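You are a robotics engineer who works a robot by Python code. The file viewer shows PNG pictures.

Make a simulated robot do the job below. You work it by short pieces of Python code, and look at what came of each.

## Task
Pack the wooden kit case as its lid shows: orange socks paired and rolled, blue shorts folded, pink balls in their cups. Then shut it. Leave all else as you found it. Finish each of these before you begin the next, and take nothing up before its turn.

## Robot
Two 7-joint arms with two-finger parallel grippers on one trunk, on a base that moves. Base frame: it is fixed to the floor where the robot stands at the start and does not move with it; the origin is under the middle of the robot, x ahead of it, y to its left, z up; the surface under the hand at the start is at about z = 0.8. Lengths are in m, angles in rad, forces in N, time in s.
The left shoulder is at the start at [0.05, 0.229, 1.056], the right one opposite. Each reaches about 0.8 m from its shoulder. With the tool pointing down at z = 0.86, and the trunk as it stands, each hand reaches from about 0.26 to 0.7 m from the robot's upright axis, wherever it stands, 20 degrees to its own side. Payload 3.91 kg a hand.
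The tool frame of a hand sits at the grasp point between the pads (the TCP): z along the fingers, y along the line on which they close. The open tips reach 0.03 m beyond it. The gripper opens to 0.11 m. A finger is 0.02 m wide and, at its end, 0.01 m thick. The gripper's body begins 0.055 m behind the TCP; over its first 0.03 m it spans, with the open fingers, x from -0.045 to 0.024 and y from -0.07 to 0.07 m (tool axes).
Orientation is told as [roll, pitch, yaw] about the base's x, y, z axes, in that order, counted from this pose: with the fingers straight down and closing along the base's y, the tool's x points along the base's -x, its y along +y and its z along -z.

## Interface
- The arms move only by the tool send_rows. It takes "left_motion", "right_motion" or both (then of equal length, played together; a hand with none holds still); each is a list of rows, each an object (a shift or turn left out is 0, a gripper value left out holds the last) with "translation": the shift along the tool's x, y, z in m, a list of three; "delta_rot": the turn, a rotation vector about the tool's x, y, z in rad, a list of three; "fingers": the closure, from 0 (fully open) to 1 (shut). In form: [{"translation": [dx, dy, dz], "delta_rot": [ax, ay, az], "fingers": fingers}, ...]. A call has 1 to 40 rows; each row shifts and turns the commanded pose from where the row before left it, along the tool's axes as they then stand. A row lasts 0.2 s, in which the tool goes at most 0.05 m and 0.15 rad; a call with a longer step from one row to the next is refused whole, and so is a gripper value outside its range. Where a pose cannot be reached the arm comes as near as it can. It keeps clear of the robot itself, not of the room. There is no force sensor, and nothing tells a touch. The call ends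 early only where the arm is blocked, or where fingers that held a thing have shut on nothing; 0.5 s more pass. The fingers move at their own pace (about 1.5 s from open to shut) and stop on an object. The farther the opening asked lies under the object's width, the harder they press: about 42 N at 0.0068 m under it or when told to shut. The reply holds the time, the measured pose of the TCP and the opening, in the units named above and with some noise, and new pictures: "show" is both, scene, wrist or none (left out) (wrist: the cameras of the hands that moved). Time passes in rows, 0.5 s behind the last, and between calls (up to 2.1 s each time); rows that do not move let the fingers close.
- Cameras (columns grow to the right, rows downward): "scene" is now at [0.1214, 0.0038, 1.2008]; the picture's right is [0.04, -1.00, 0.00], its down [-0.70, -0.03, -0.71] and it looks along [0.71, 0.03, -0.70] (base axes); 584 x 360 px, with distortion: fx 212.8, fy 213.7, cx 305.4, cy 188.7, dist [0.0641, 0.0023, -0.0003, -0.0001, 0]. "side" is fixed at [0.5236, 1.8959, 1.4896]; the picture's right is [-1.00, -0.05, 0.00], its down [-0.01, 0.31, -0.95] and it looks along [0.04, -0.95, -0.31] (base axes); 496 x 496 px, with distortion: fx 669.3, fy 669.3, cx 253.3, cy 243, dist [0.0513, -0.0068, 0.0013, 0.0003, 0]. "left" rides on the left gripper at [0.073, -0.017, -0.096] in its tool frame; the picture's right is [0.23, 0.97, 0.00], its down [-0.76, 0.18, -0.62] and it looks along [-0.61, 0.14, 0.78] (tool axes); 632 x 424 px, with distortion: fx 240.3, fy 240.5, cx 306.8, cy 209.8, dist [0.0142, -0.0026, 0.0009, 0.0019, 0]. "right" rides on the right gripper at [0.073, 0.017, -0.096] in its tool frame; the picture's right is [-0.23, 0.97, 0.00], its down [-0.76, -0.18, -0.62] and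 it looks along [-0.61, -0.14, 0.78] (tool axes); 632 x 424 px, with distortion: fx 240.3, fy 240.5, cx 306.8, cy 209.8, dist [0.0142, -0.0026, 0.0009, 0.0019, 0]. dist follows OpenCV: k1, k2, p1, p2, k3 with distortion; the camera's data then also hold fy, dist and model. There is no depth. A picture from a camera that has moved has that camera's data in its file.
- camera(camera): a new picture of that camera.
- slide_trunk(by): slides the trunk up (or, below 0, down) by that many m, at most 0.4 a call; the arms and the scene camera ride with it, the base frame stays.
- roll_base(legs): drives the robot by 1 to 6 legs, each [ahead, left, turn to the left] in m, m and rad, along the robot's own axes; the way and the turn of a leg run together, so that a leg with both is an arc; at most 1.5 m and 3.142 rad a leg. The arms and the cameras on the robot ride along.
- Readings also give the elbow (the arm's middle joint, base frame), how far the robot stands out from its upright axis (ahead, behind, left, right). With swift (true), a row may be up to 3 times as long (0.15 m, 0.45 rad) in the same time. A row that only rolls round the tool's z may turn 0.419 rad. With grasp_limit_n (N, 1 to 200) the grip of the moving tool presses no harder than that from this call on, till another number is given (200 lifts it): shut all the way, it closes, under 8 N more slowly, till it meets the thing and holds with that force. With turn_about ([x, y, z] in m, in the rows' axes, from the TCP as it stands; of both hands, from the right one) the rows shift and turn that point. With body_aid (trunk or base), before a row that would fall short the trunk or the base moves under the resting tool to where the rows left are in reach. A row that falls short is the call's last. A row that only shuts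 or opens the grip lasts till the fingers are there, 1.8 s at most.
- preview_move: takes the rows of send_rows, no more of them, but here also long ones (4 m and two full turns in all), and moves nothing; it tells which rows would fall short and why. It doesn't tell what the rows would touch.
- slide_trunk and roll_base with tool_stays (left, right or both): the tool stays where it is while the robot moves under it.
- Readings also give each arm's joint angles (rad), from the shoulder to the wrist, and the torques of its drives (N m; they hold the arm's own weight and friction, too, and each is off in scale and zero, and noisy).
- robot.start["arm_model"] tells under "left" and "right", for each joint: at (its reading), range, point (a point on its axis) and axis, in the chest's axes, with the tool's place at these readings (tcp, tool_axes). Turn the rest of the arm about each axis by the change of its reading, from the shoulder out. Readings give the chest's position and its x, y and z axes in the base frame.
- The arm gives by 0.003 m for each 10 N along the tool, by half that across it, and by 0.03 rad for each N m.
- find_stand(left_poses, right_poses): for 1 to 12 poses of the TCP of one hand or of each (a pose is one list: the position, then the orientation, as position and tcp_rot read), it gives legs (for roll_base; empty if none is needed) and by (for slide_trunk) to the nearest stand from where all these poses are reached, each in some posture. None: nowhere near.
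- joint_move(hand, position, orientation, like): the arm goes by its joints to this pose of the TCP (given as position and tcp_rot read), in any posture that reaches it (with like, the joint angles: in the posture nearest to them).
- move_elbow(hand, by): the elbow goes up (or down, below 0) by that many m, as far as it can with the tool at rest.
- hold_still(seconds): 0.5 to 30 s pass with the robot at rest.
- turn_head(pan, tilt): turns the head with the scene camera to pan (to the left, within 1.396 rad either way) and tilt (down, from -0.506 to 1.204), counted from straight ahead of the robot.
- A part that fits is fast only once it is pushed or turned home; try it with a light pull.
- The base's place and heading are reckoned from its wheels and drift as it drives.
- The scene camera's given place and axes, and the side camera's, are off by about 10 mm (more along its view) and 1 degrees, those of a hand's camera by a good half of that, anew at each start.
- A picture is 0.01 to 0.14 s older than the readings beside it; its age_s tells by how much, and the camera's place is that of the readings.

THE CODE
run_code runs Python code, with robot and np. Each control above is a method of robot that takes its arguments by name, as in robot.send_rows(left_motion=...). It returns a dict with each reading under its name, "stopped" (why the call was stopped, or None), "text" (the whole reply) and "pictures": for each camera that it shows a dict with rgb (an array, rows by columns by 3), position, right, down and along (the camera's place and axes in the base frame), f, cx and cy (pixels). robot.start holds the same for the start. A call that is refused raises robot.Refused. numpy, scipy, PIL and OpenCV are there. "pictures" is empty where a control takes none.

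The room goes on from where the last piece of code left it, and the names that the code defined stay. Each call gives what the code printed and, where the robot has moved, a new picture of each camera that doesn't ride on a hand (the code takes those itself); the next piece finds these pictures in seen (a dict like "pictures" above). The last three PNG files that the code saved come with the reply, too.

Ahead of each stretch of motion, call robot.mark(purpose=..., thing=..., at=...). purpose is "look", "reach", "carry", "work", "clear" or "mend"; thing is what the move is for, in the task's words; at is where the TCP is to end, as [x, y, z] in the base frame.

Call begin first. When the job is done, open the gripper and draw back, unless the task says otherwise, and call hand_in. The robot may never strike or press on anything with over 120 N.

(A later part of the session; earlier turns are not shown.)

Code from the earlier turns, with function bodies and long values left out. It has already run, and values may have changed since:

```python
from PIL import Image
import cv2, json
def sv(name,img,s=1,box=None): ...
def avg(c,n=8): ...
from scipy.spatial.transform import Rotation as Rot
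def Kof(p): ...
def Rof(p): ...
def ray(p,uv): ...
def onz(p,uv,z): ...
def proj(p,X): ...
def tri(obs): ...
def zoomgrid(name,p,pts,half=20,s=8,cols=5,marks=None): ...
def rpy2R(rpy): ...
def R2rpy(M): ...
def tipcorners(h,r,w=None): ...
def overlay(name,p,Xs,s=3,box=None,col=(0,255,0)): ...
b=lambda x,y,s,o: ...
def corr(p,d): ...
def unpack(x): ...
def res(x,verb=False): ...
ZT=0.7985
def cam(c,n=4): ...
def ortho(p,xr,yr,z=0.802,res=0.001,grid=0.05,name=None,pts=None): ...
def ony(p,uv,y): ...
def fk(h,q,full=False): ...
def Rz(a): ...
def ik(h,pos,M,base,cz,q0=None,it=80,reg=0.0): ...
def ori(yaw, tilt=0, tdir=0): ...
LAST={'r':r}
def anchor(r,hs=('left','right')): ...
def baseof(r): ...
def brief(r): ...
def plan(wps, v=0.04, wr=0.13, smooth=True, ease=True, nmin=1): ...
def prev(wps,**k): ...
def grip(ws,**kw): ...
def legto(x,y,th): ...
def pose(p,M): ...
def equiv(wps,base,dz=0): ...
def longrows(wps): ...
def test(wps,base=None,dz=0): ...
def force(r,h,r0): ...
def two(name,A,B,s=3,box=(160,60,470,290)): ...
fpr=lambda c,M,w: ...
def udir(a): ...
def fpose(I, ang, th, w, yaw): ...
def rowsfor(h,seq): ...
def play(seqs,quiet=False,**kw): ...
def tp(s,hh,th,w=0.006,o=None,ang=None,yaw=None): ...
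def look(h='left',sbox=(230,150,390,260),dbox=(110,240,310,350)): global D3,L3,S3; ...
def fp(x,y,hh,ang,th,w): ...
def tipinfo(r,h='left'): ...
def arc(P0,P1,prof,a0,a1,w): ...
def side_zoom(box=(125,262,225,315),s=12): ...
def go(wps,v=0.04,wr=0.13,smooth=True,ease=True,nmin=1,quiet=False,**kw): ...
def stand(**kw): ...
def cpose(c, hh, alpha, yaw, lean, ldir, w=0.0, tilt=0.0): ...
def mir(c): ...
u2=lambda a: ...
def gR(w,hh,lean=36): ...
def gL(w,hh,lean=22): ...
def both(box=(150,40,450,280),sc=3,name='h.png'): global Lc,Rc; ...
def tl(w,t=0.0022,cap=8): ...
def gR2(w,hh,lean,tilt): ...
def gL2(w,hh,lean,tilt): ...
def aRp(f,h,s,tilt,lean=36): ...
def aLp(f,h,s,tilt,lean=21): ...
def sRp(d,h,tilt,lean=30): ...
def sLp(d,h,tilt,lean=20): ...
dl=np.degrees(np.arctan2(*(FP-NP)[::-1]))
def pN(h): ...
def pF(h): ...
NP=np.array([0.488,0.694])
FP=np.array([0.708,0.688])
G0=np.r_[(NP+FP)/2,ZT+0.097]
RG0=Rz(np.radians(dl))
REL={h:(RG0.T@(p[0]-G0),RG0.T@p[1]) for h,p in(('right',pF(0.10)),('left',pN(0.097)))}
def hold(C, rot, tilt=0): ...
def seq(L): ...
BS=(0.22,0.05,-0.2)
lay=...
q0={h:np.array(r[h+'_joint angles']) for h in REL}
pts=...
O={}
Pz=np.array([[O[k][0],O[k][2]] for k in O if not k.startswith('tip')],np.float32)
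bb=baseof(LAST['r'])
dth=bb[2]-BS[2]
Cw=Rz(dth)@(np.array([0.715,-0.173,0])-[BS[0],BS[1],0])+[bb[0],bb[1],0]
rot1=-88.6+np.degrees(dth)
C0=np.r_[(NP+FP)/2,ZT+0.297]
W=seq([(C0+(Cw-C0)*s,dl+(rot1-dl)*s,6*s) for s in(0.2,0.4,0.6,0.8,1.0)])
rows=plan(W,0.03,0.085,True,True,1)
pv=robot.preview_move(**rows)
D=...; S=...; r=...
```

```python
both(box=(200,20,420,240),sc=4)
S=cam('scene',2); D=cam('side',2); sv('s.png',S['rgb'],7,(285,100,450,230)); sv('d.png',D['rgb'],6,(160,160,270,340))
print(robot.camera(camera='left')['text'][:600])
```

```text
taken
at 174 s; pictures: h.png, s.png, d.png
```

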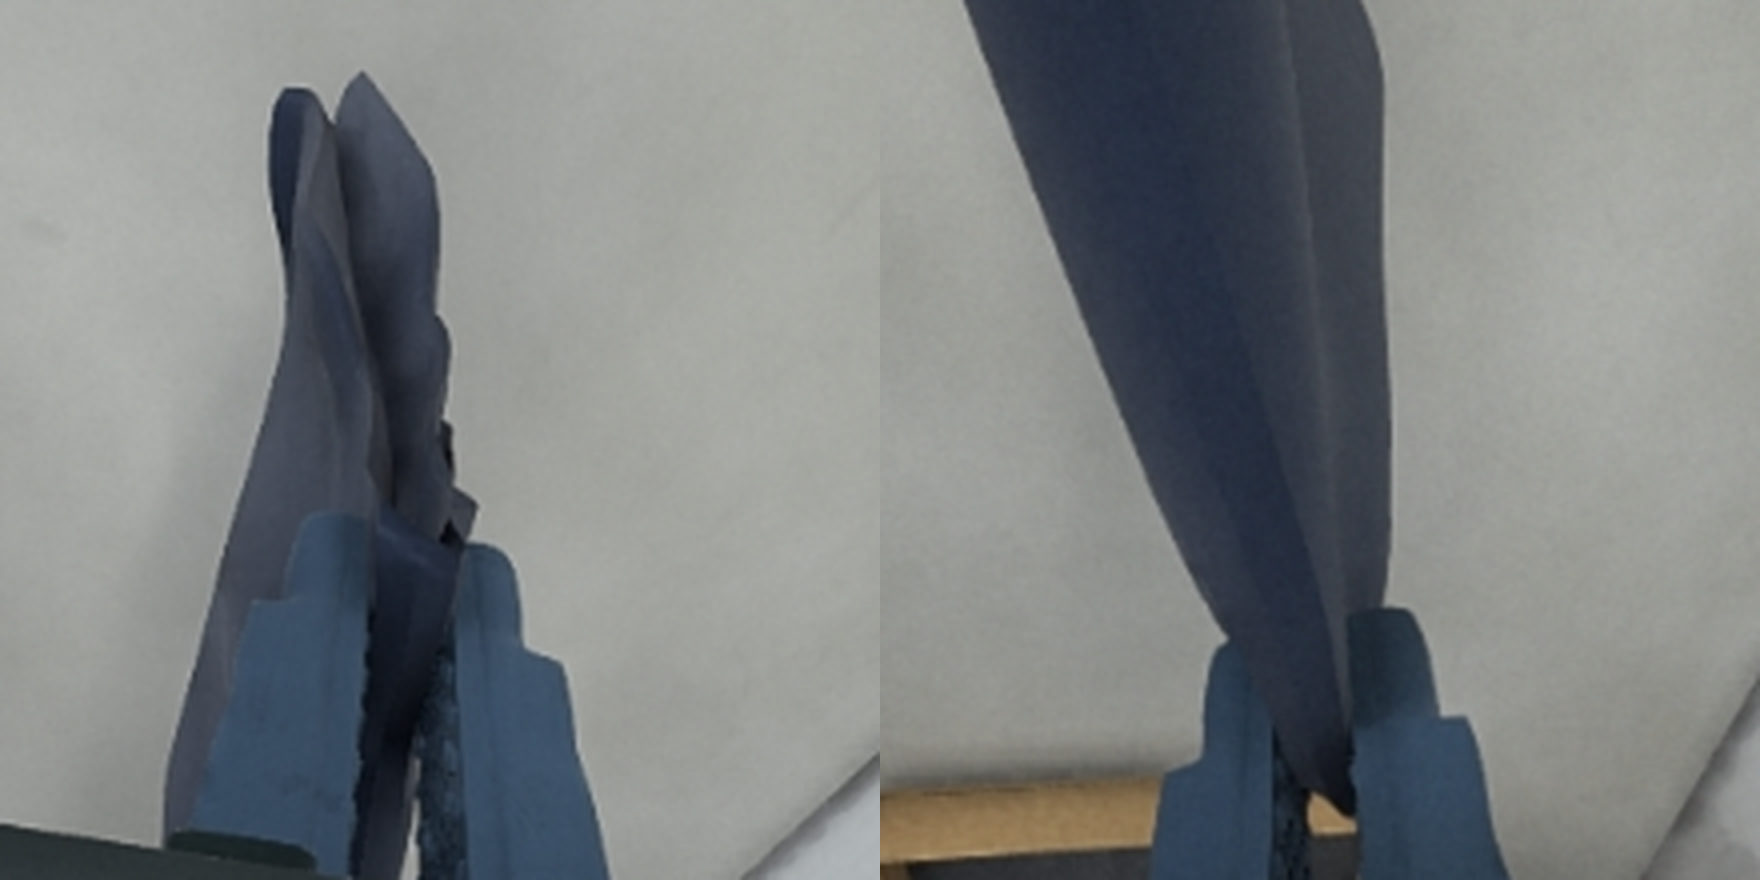

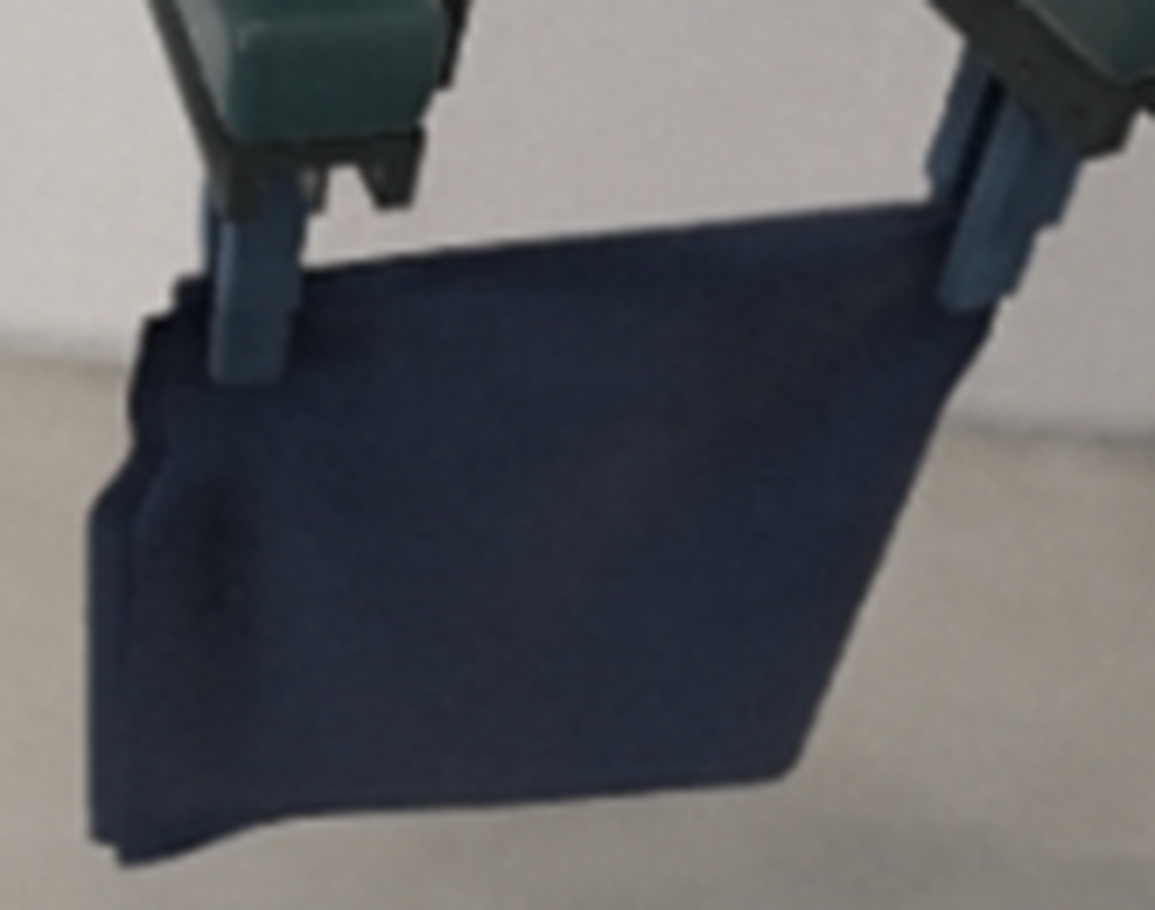

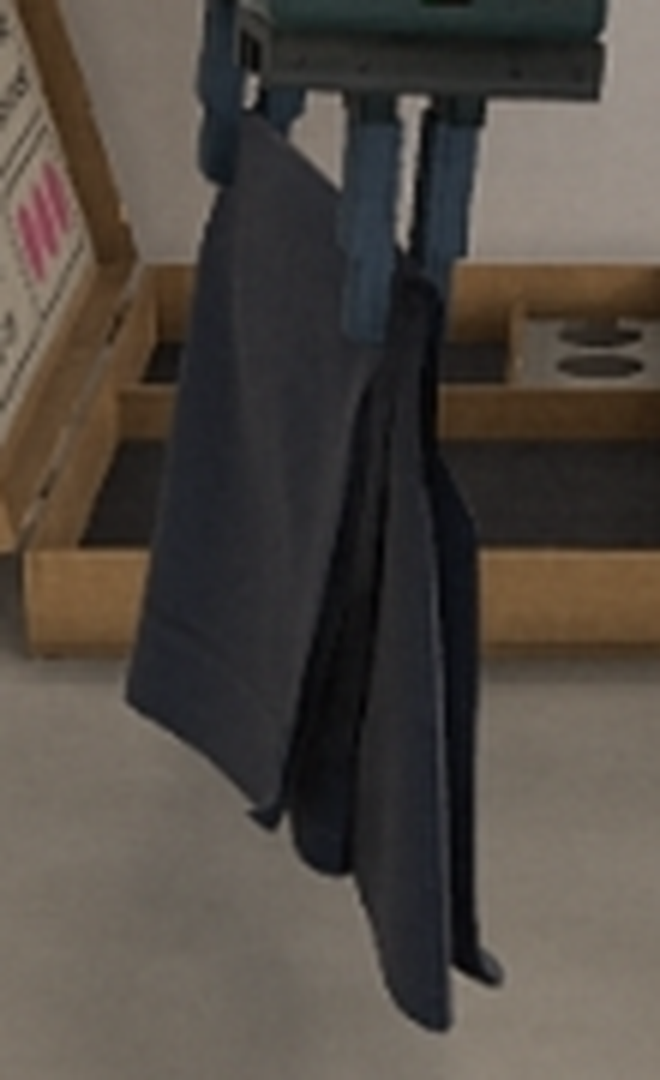

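```python
r=robot.roll_base(legs=[legto(*BS)]); LAST['r']=r; anchor(r); brief(r); print([l for l in r['text'].split('\n') if 'stands' in l])
S=cam('scene',2); D=cam('side',2); sv('s.png',S['rgb'],2); sv('d.png',D['rgb'],4,(100,80,350,300))
```

```text
t 181.9 stopped stopped in leg 1: the robot was blocked (the scanner: something stands in the base's way); the commanded pose is now the measured one base [ 0.203  0.228 -0.085] chest [0.207 0.227 1.257]
 left: [0.7059 0.1668 1.165 ] rpy [ 0.096 -0.005 -1.443] w 0.0094 q [ 1.88  0.13 -1.71  1.3   1.8  -1.54 -0.2 ] tq [15.6  2.7  5.6 -2.2 -0.1 -0.3  0.1] el [0.57 0.44 1.35] dev [0. 0. 0.]
 right: [ 0.7349 -0.0528  1.1712] rpy [ 0.112 -0.196 -1.458] w 0.0084 q [ 1.68  0.64 -1.43  1.44 -1.74  1.81 -1.02] tq [ 8.8  1.   4.4 -1.4 -0.5  0.3 -0. ] el [ 0.48 -0.2   1.29] dev [0. 0. 0.]
['stands out: [0.6, 0.3, 0.31, 0.47]', "stopped in leg 1: the robot was blocked (the scanner: something stands in the base's way); the commanded pose is now the measured one"]
at 182 s; pictures: scene, side, s.png, d.png
```

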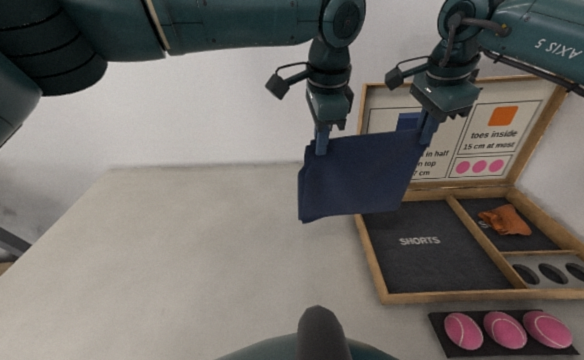

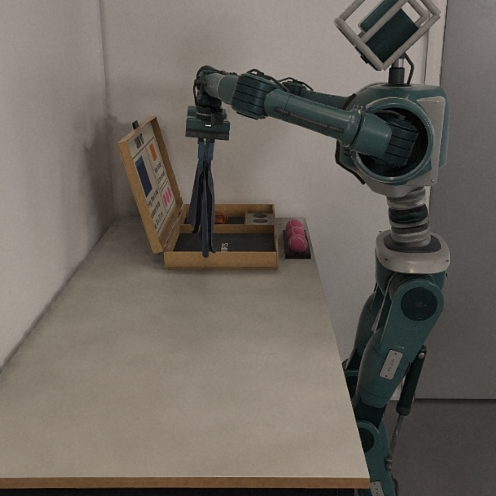

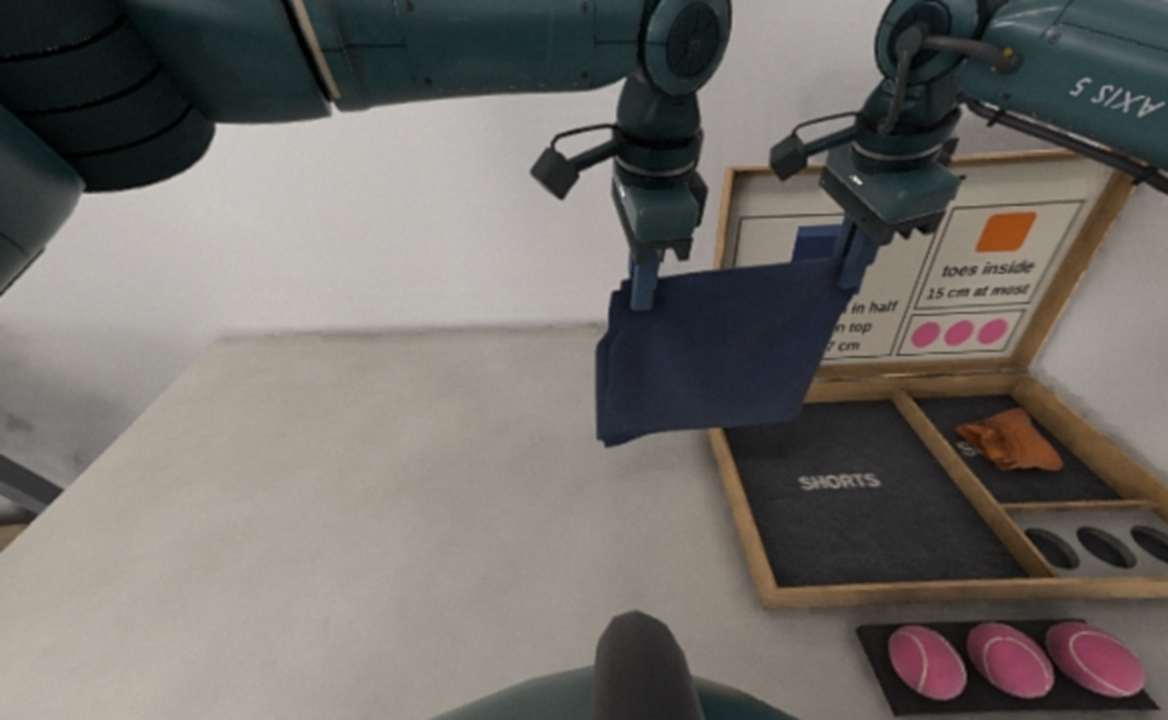

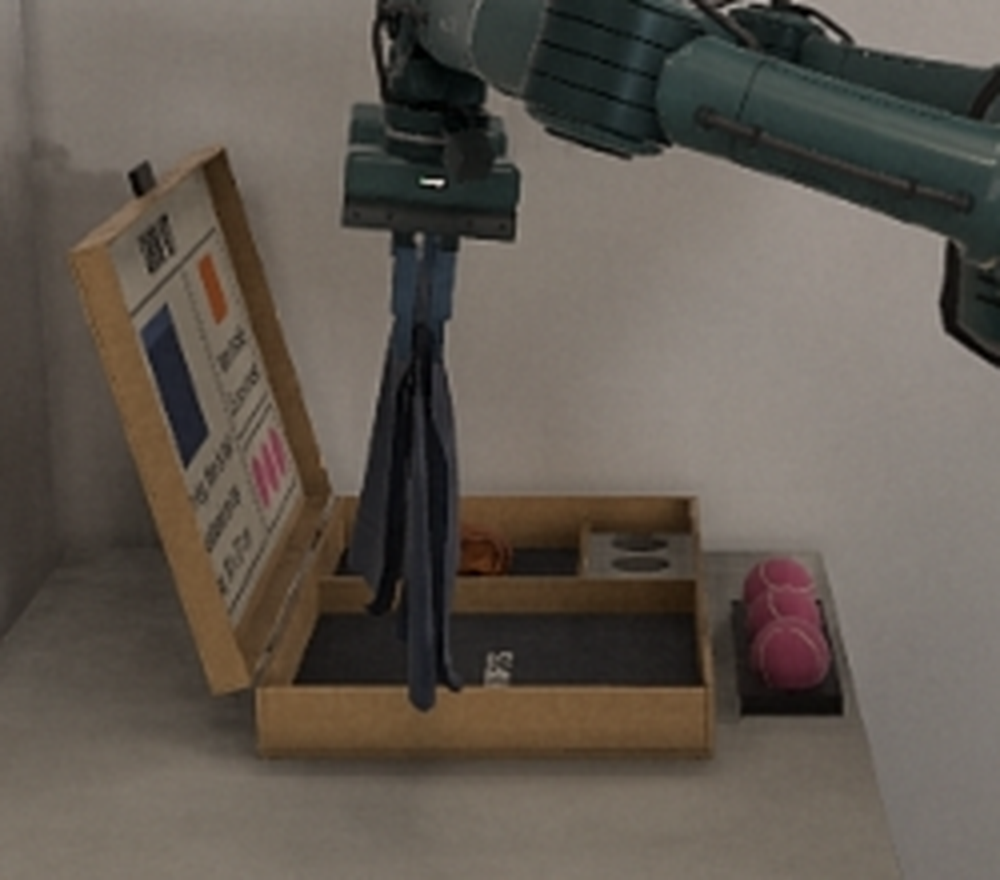

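```python
print(r['text'])
D=cam('side',6); im=np.clip(D['rgb'].astype(float)*1.9,0,255).astype(np.uint8).copy()
for yy in np.arange(-0.1,0.6,0.05):
    for zz in(ZT,ZT-0.025):
        u=proj(D,np.array([0.394-0.0255*(yy-0.07),yy,zz])); cv2.circle(im,(int(round(u[0])),int(round(u[1]))),1,(255,0,0),-1)
sv('d.png',im,4,(290,230,470,496))
for u in[(410,305),(372,435),(345,372),(362,335),(377,270)]:
    print(u,ony(D,u,0.228+0.12).round(3),ony(D,u,0.228-0.12).round(3))
```

```text
t: 181.9
left_position: [0.7059, 0.1668, 1.165]
left_tcp_rot: [0.096, -0.005, -1.443]
left_grip_width: 0.0094
left_joint angles: [1.885, 0.126, -1.71, 1.304, 1.805, -1.536, -0.199]
left_joint torques: [15.56, 2.72, 5.6, -2.15, -0.08, -0.31, 0.11]
left_elbow: [0.5732, 0.444, 1.351]
right_position: [0.7349, -0.0528, 1.1712]
right_tcp_rot: [0.112, -0.196, -1.458]
right_grip_width: 0.0084
right_joint angles: [1.682, 0.644, -1.426, 1.443, -1.737, 1.806, -1.023]
right_joint torques: [8.8, 0.95, 4.35, -1.43, -0.54, 0.3, -0.01]
right_elbow: [0.4783, -0.1979, 1.2893]
trunk travel left (down, up): [-0.477, 0.026]
robot x, y, heading: [0.2032, 0.2283, -0.085]
stands out: [0.6, 0.3, 0.31, 0.47]
chest position: [0.2067, 0.2273, 1.2573]
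chest axes: [[0.996, -0.0892, -0.0002], [0.0892, 0.996, 0.0001], [0.0002, -0.0001, 1.0]]
head pan, tilt: [0.042, 0.78]
stopped in leg 1: the robot was blocked (the scanner: something stands in the base's way); the commanded pose is now the measured one
(410, 305) [0.191 0.348 0.834] [0.139 0.108 0.732]
(372, 435) [0.265 0.348 0.462] [0.225 0.108 0.302]
(345, 372) [0.343 0.348 0.645] [0.315 0.108 0.514]
(362, 335) [0.305 0.348 0.75 ] [0.271 0.108 0.635]
(377, 270) [0.276 0.348 0.925] [0.238 0.108 0.837]
at 182 s; pictures: d.png
```

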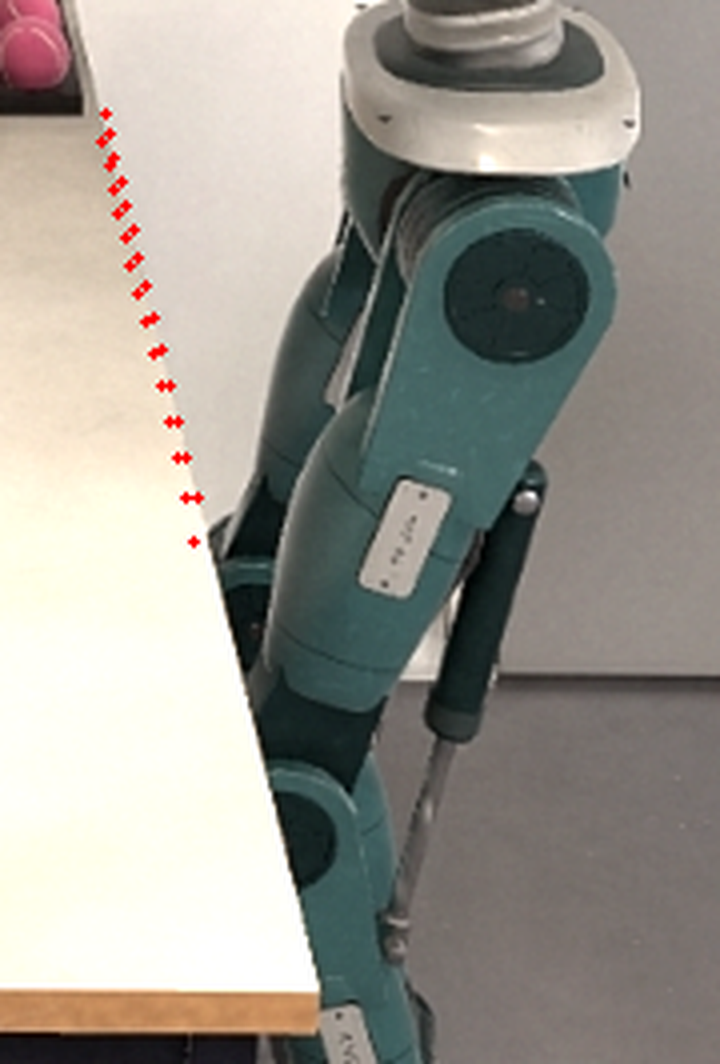

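```python
def P6(p): return [float(v) for v in np.r_[p[0],R2rpy(p[1])]]
lay=[((0.74,-0.173,1.13),-88.6,6),((0.81,-0.173,1.06),-88.6,12),((0.76,-0.173,0.95),-88.6,18),((0.60,-0.173,0.825),-88.6,20)]
Wl=seq(lay)
f=robot.find_stand(left_poses=[P6(p) for p in Wl['left']],right_poses=[P6(p) for p in Wl['right']]); print({k:v for k,v in f.items() if k in('legs','by','text')})
print(stand(left_poses=[P6(p) for p in Wl['left']],right_poses=[P6(p) for p in Wl['right']]))
for x in(0.78,0.84,0.9):
  for y in(-0.05,-0.17,-0.3):
    Wl=seq([((x,y,1.06),-88.6,12)])
    print(x,y,stand(left_poses=[P6(p) for p in Wl['left']],right_poses=[P6(p) for p in Wl['right']]))
```

```text
{'text': 'legs: [[0.075, -0.375, 0.0], [0.0, 0.0, 0.262]]\nby: -0.1', 'legs': [[0.075, -0.375, 0.0], [0.0, 0.0, 0.262]], 'by': -0.1}
[ 0.248 -0.153  0.173 -0.1  ]
0.78 -0.05 [ 0.187  0.003 -0.089  0.   ]
0.78 -0.17 [ 0.255 -0.078 -0.089 -0.1  ]
0.78 -0.3 [ 0.241 -0.228 -0.089 -0.1  ]
0.84 -0.05 [ 0.248 -0.153  0.173 -0.1  ]
0.84 -0.17 [ 0.255 -0.078 -0.089 -0.1  ]
0.84 -0.3 [ 0.241 -0.228 -0.089 -0.1  ]
0.9 -0.05 None
0.9 -0.17 None
0.9 -0.3 None
at 182 s; pictures: scene, side
```

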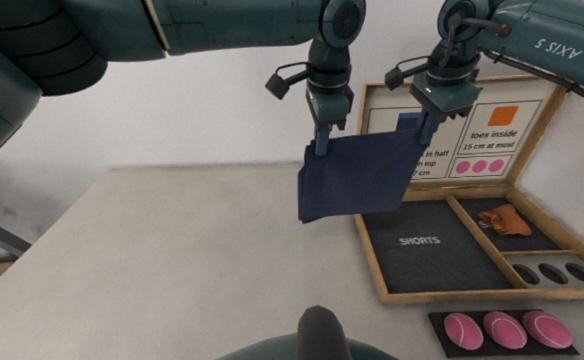

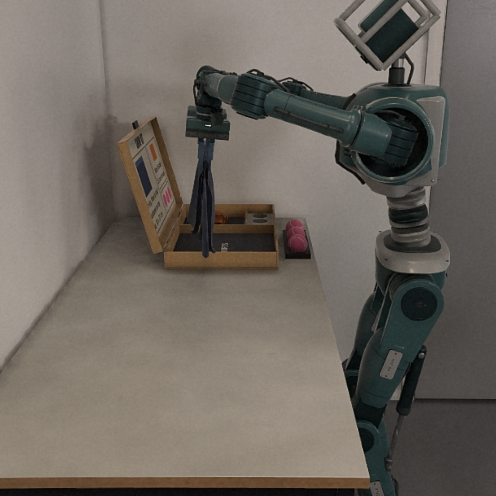

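```python
BS=(0.18,0.005,baseof(LAST['r'])[2])
r=robot.roll_base(legs=[legto(*BS)]); LAST['r']=r; anchor(r); brief(r); print([l for l in r['text'].split('\n') if 'stands' in l])
S=cam('scene',2); D=cam('side',2); sv('s.png',S['rgb'],3,(180,40,560,360)); sv('d.png',D['rgb'],4,(100,80,350,300))
```

```text
t 184.5 stopped None base [ 0.181  0.008 -0.089] chest [0.181 0.01  1.257]
 left: [ 0.6803 -0.0512  1.1651] rpy [ 0.096 -0.007 -1.443] w 0.0094 q [ 1.89  0.13 -1.71  1.3   1.8  -1.54 -0.2 ] tq [15.5  2.   5.9 -2.1 -0.  -0.2  0. ] el [0.55 0.22 1.35] dev [0. 0. 0.]
 right: [ 0.7092 -0.2709  1.1715] rpy [ 0.112 -0.196 -1.456] w 0.0084 q [ 1.68  0.64 -1.43  1.44 -1.74  1.81 -1.02] tq [ 9.2  1.5  4.3 -1.  -0.6  0.4  0. ] el [ 0.45 -0.42  1.29] dev [0. 0. 0.]
['stands out: [0.6, 0.3, 0.31, 0.47]']
at 186 s; pictures: scene, side, s.png, d.png
```

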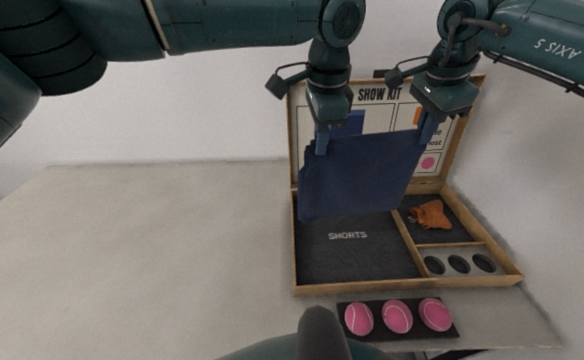

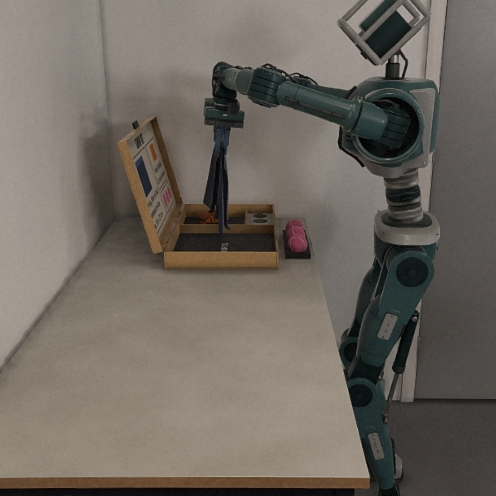

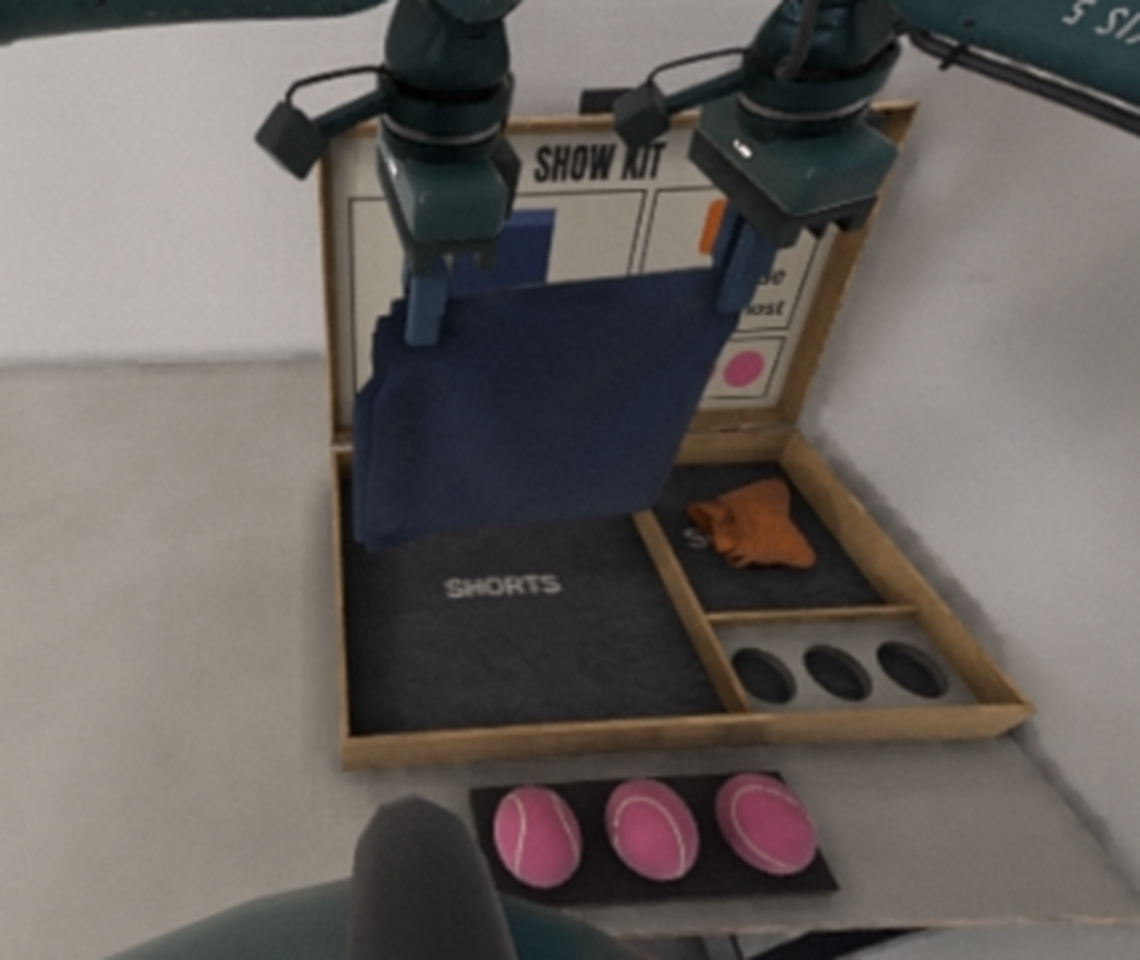

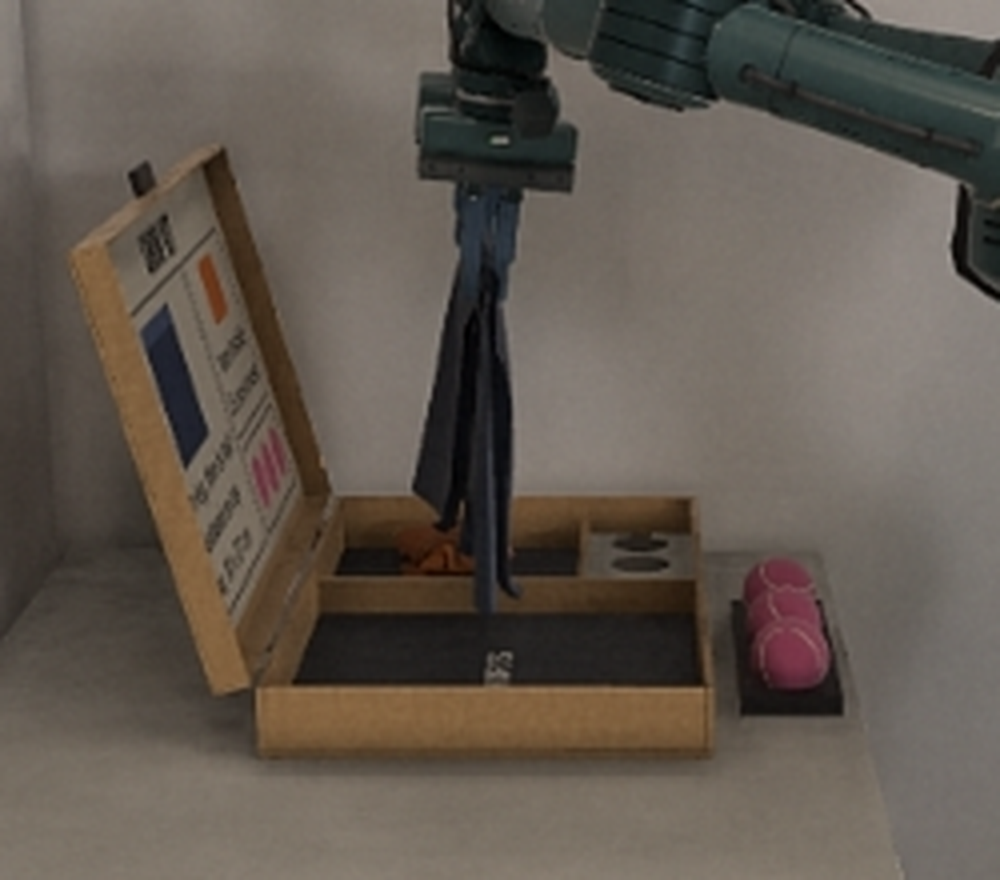

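```python
S=cam('scene',4); Lc=cam('left',2); Rc=cam('right',2); D=cam('side',2)
cs=[(0.517,0.015),(0.534,-0.554),(0.856,0.022),(0.870,-0.545)]
ims=[ortho(C,(0.48,0.90),(-0.60,0.06),z=0.8565,res=0.0008,grid=0.05,pts=cs) for C in(S,Lc,Rc)]
Image.fromarray(np.vstack([np.hstack(ims[:2]),np.hstack([ims[2],ims[2]*0])])).save('o.png')
both(box=(0,0,632,330),sc=1)
for nm,us,ud in [('hem outer inner pair',(368,551),(487,613)),('hem outer outer pair',(357,540),(520,594)),('hem inner',(652,508),(460,520))]:
    print(nm,tri([(S,b(*us,3,(180,40))),(D,b(*ud,4,(100,80)))]))
```

```text
hem outer inner pair (array([ 0.6809, -0.0152,  0.8999]), [array([ 0.2, -2.7]), array([2.1, 1.5])])
hem outer outer pair (array([ 0.663 , -0.0035,  0.9247]), [array([-0.1,  0.9]), array([-0.6, -0.5])])
hem inner (array([ 0.7286, -0.3096,  0.8922]), [array([ 0.1, -2.3]), array([1.6, 1.4])])
at 186 s; pictures: o.png, h.png
```

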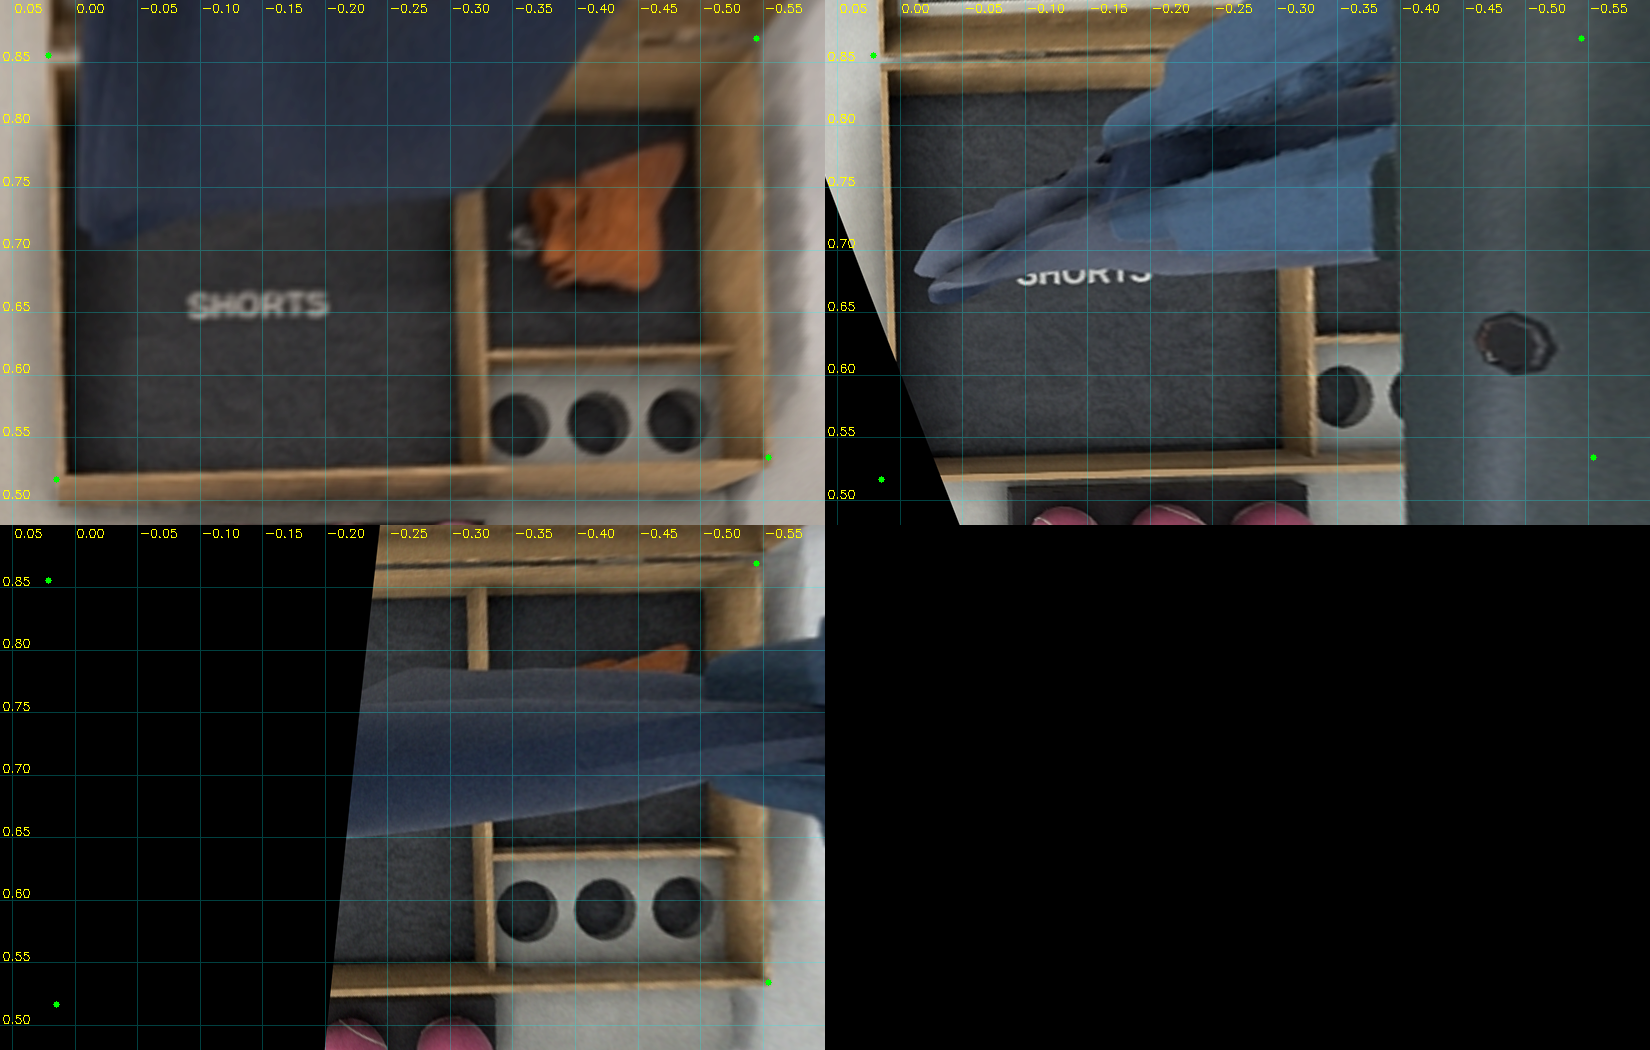

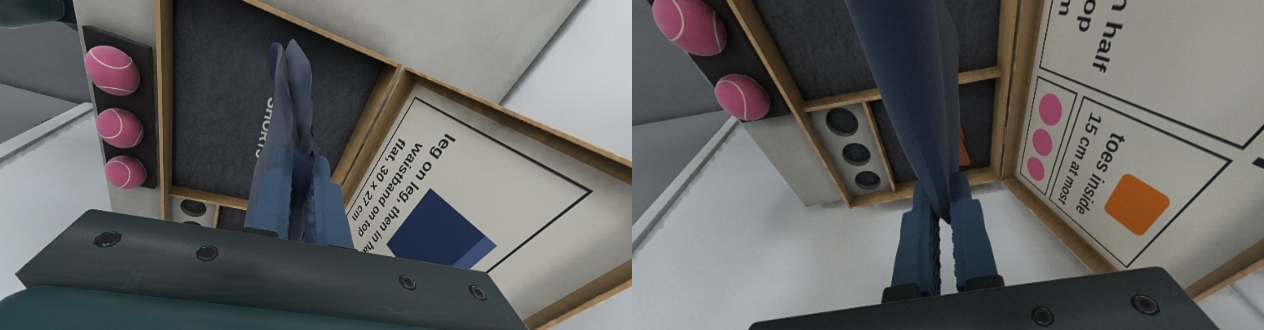

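```python
ROT=-88.6
def LP(x,z,t,dy=0): return ((x,-0.175+0.0245*(x-0.69)+dy,z),ROT,t)
LA=[LP(0.76,1.115,12),LP(0.80,1.075,18),LP(0.83,1.058,21)]
LB=[LP(0.812,1.035,22),LP(0.765,1.0,23),LP(0.70,0.945,25)]
LC=[LP(0.645,0.888,27),LP(0.607,0.846,28)]
bb=baseof(LAST['r']); q0={h:np.array(LAST['r'][h+'_joint angles']) for h in REL}
for a in LA+LB+LC:
    H=hold(*a); s=''
    for h in H:
        q,e,el=ik(h,*H[h],bb,1.257,q0[h]); q0[h]=q; s+=f'{h} {q.round(2)} {e:.4f} {el.round(3)} '
    print(s)
rows=plan(seq(LA+LB+LC),0.025,0.1,True,True,1); print(len(rows['left_motion']),robot.preview_move(**rows)['text'])
for u in [(1025,735),(1140,890),(800,440)]: print(onz(S,b(*u,3,(180,40)),ZT))
```

```text
right [ 1.64  0.6  -1.44  1.29 -1.84  1.67 -1.01] 0.0000 [ 0.462 -0.404  1.278] left [ 1.82  0.01 -1.75  1.02  1.69 -1.46 -0.46] 0.0001 [0.551 0.19  1.33 ] 
right [ 1.57  0.56 -1.47  1.21 -1.93  1.49 -1.01] 0.0000 [ 0.47  -0.394  1.258] left [ 1.75 -0.02 -1.82  0.93  1.58 -1.32 -0.49] 0.0001 [0.554 0.179 1.306] 
right [ 1.54  0.49 -1.48  1.08 -1.98  1.39 -1.04] 0.0000 [ 0.48  -0.377  1.249] left [ 1.69 -0.08 -1.84  0.79  1.55 -1.26 -0.56] 0.0001 [0.553 0.163 1.29 ] 
right [ 1.49  0.57 -1.49  1.23 -2.01  1.36 -0.95] 0.0000 [ 0.467 -0.396  1.238] left [ 1.69 -0.02 -1.88  0.95  1.5  -1.21 -0.43] 0.0001 [0.556 0.179 1.287] 
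right [ 1.43  0.71 -1.53  1.5  -2.09  1.34 -0.8 ] 0.0001 [ 0.439 -0.431  1.222] left [ 1.69  0.04 -1.94  1.23  1.4  -1.17 -0.18] 0.0002 [0.559 0.199 1.287] 
right [ 1.31  0.86 -1.59  1.78 -2.25  1.27 -0.59] 0.0000 [ 0.399 -0.463  1.201] left [ 1.66  0.04 -2.05  1.48  1.23 -1.13  0.15] 0.0000 [0.56  0.2   1.275] 
right [ 1.18  0.95 -1.67  1.93 -2.48  1.2  -0.41] 0.0000 [ 0.368 -0.479  1.18 ] left [ 1.58 -0.02 -2.15  1.6   1.04 -1.13  0.42] 0.0000 [0.558 0.183 1.248] 
right [ 1.07  0.99 -1.72  1.98 -2.66  1.15 -0.29] 0.0000 [ 0.35  -0.484  1.163] left [ 1.49 -0.07 -2.21  1.63  0.92 -1.16  0.58] 0.0001 [0.553 0.167 1.219] 
22 every row is in reach
[ 0.5306 -0.5897  0.7985]
[ 0.4225 -0.5813  0.7985]
[ 0.9045 -0.5987  0.7985]
at 186 s; pictures: scene, side
```

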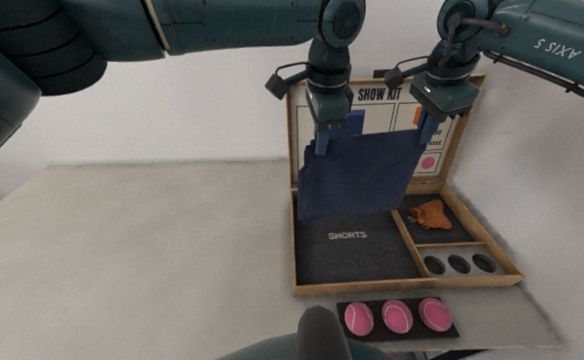

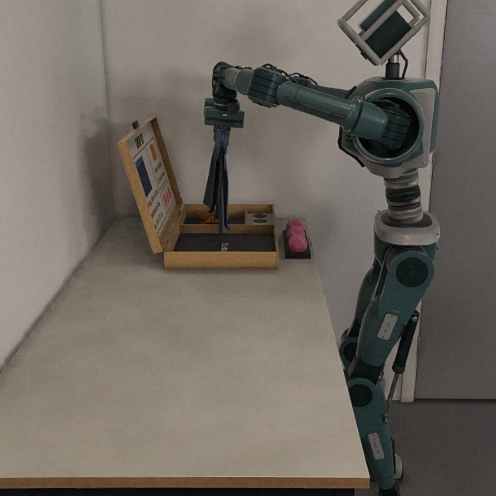

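```python
robot.mark(purpose='carry',thing='blue shorts',at=list(hold(*LC[-1])['left'][0]))
r=go(seq(LA),v=0.02,wr=0.08)
both(box=(60,0,560,280),sc=2)
S=cam('scene',2); D=cam('side',2); sv('s.png',S['rgb'],5,(270,100,500,310)); sv('d.png',D['rgb'],6,(130,130,310,280))
```

```text
t 188.1 stopped None base [ 0.181  0.008 -0.089] chest [0.182 0.009 1.257]
 left: [ 0.8159 -0.0641  1.0855] rpy [ 0.363  0.002 -1.548] w 0.0091 q [ 1.7  -0.08 -1.84  0.78  1.55 -1.26 -0.56] tq [18.4  3.   3.8 -3.  -0.7 -0.3  0.2] el [0.55 0.16 1.29] dev [-0.7 -2.3 -0.5]
 right: [ 0.8207 -0.2858  1.0884] rpy [ 0.372 -0.177 -1.618] w 0.0082 q [ 1.53  0.49 -1.48  1.08 -1.98  1.39 -1.04] tq [10.6  3.6  3.4 -0.9 -1.   0.1 -0. ] el [ 0.48 -0.38  1.25] dev [ 0.3  0.2 -1.6]
at 190 s; pictures: scene, side, h.png, s.png, d.png
```

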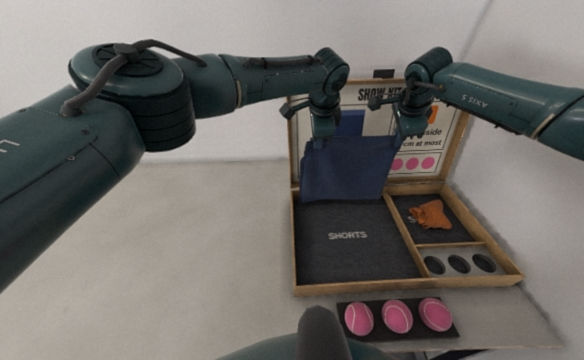

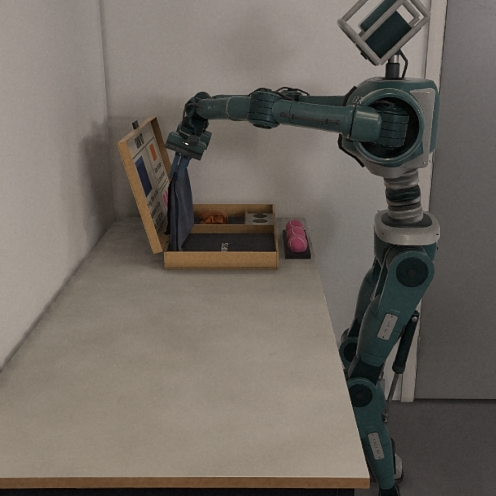

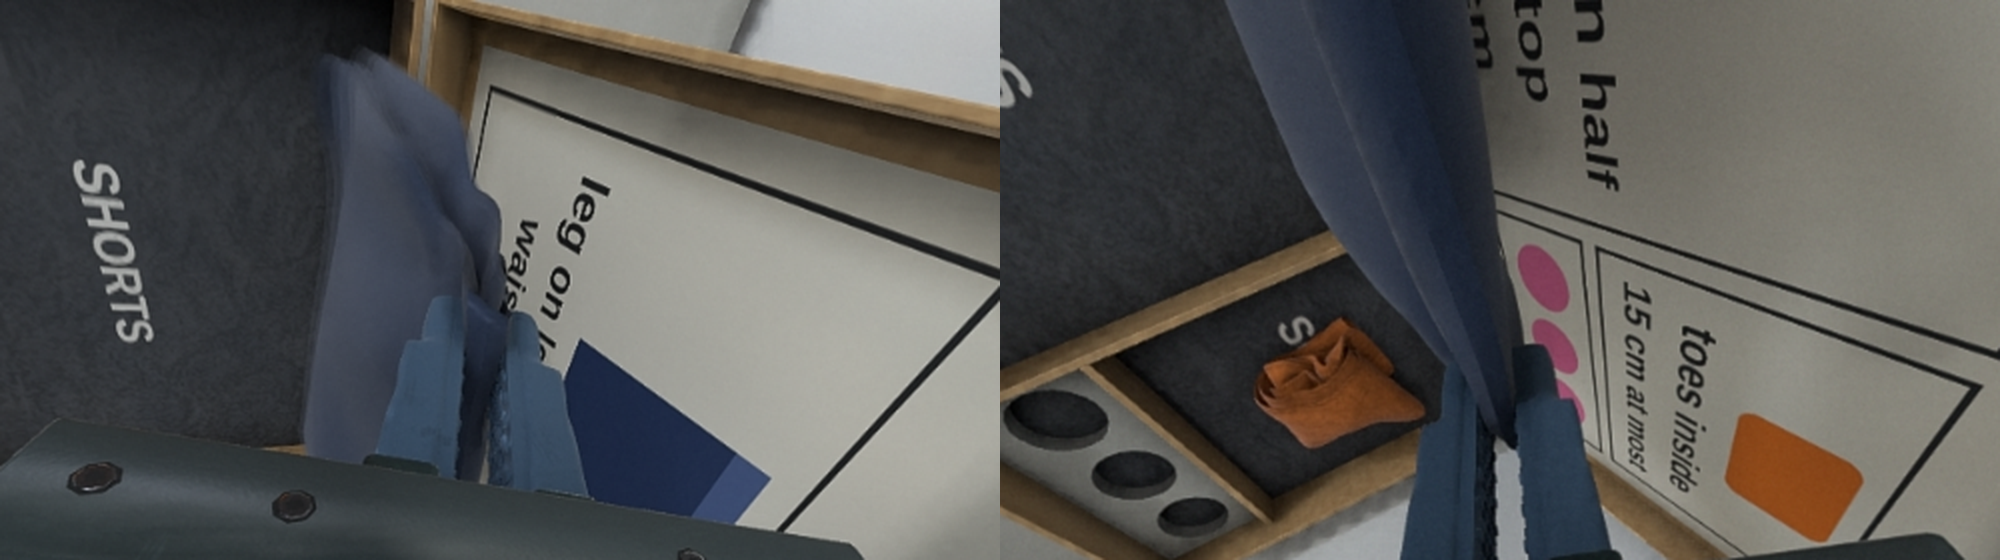

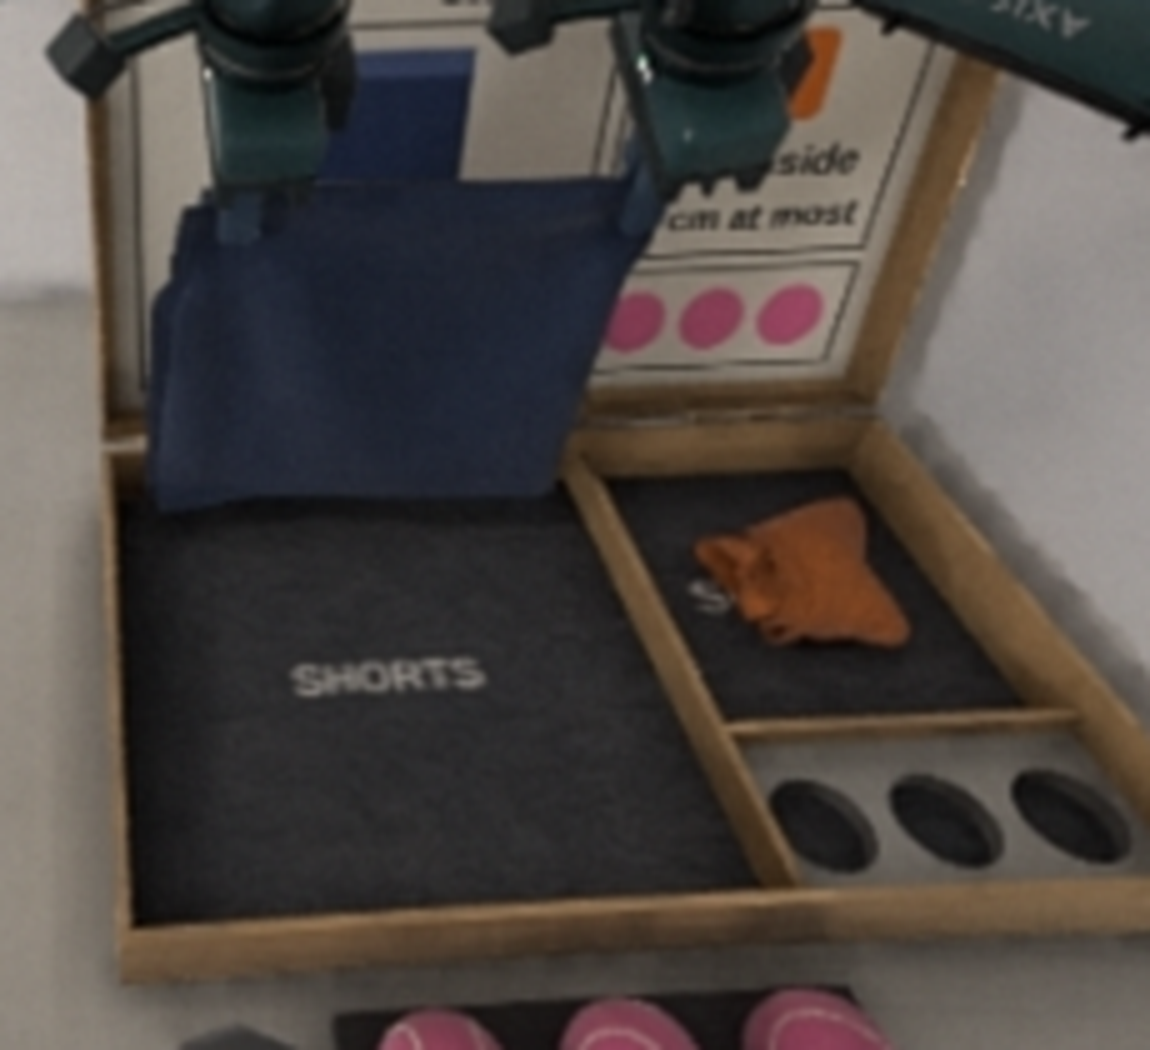

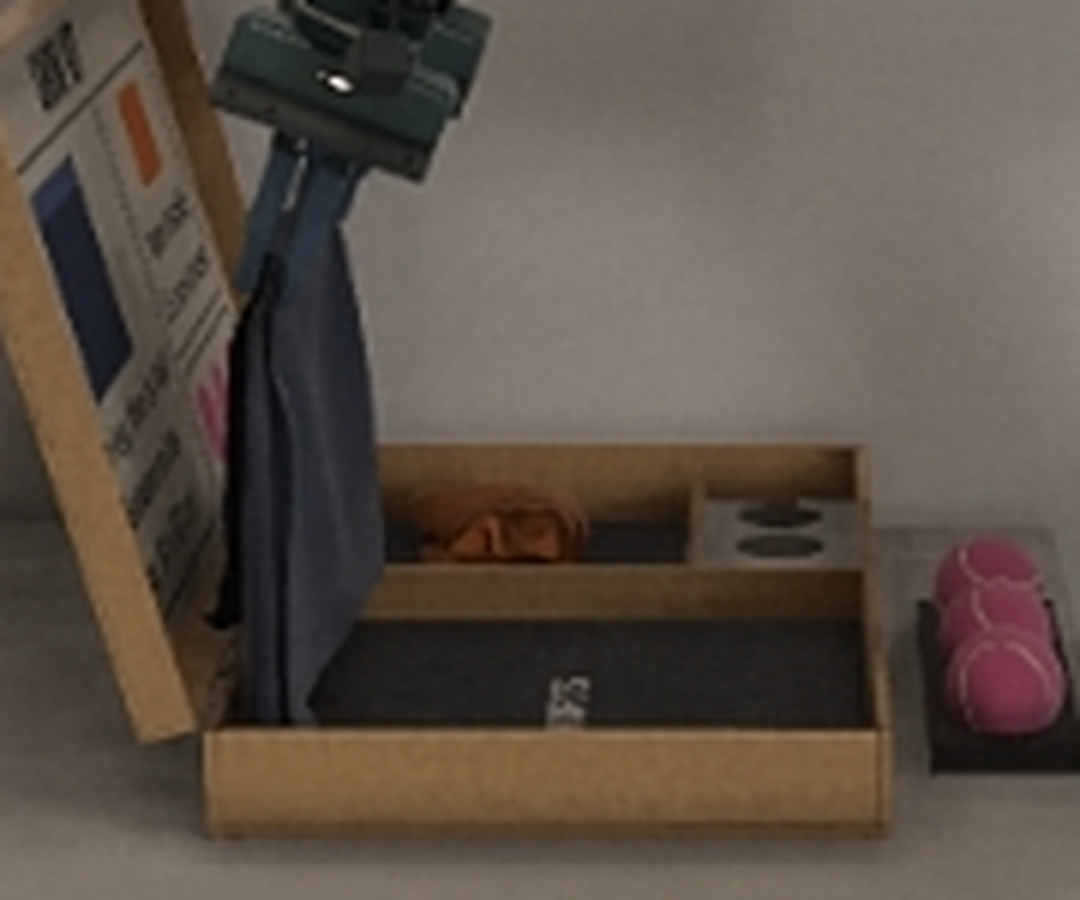

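```python
D=cam('side',6); im=np.clip(D['rgb'].astype(float)*1.8,0,255).astype(np.uint8); sv('d.png',im,12,(150,190,210,265))
for y in(-0.10,-0.12,-0.14,-0.3): print(ony(D,b(215,625,6,(130,130)),y))
both(box=(160,0,400,200),sc=4)
S=cam('scene',4); ortho(S,(0.70,0.90),(-0.36,0.04),z=0.815,res=0.0004,grid=0.02,name='o.png');
```

```text
[ 0.8696 -0.1     0.874 ]
[ 0.8731 -0.12    0.8678]
[ 0.8765 -0.14    0.8616]
[ 0.9044 -0.3     0.8123]
at 190 s; pictures: d.png, h.png, o.png
```

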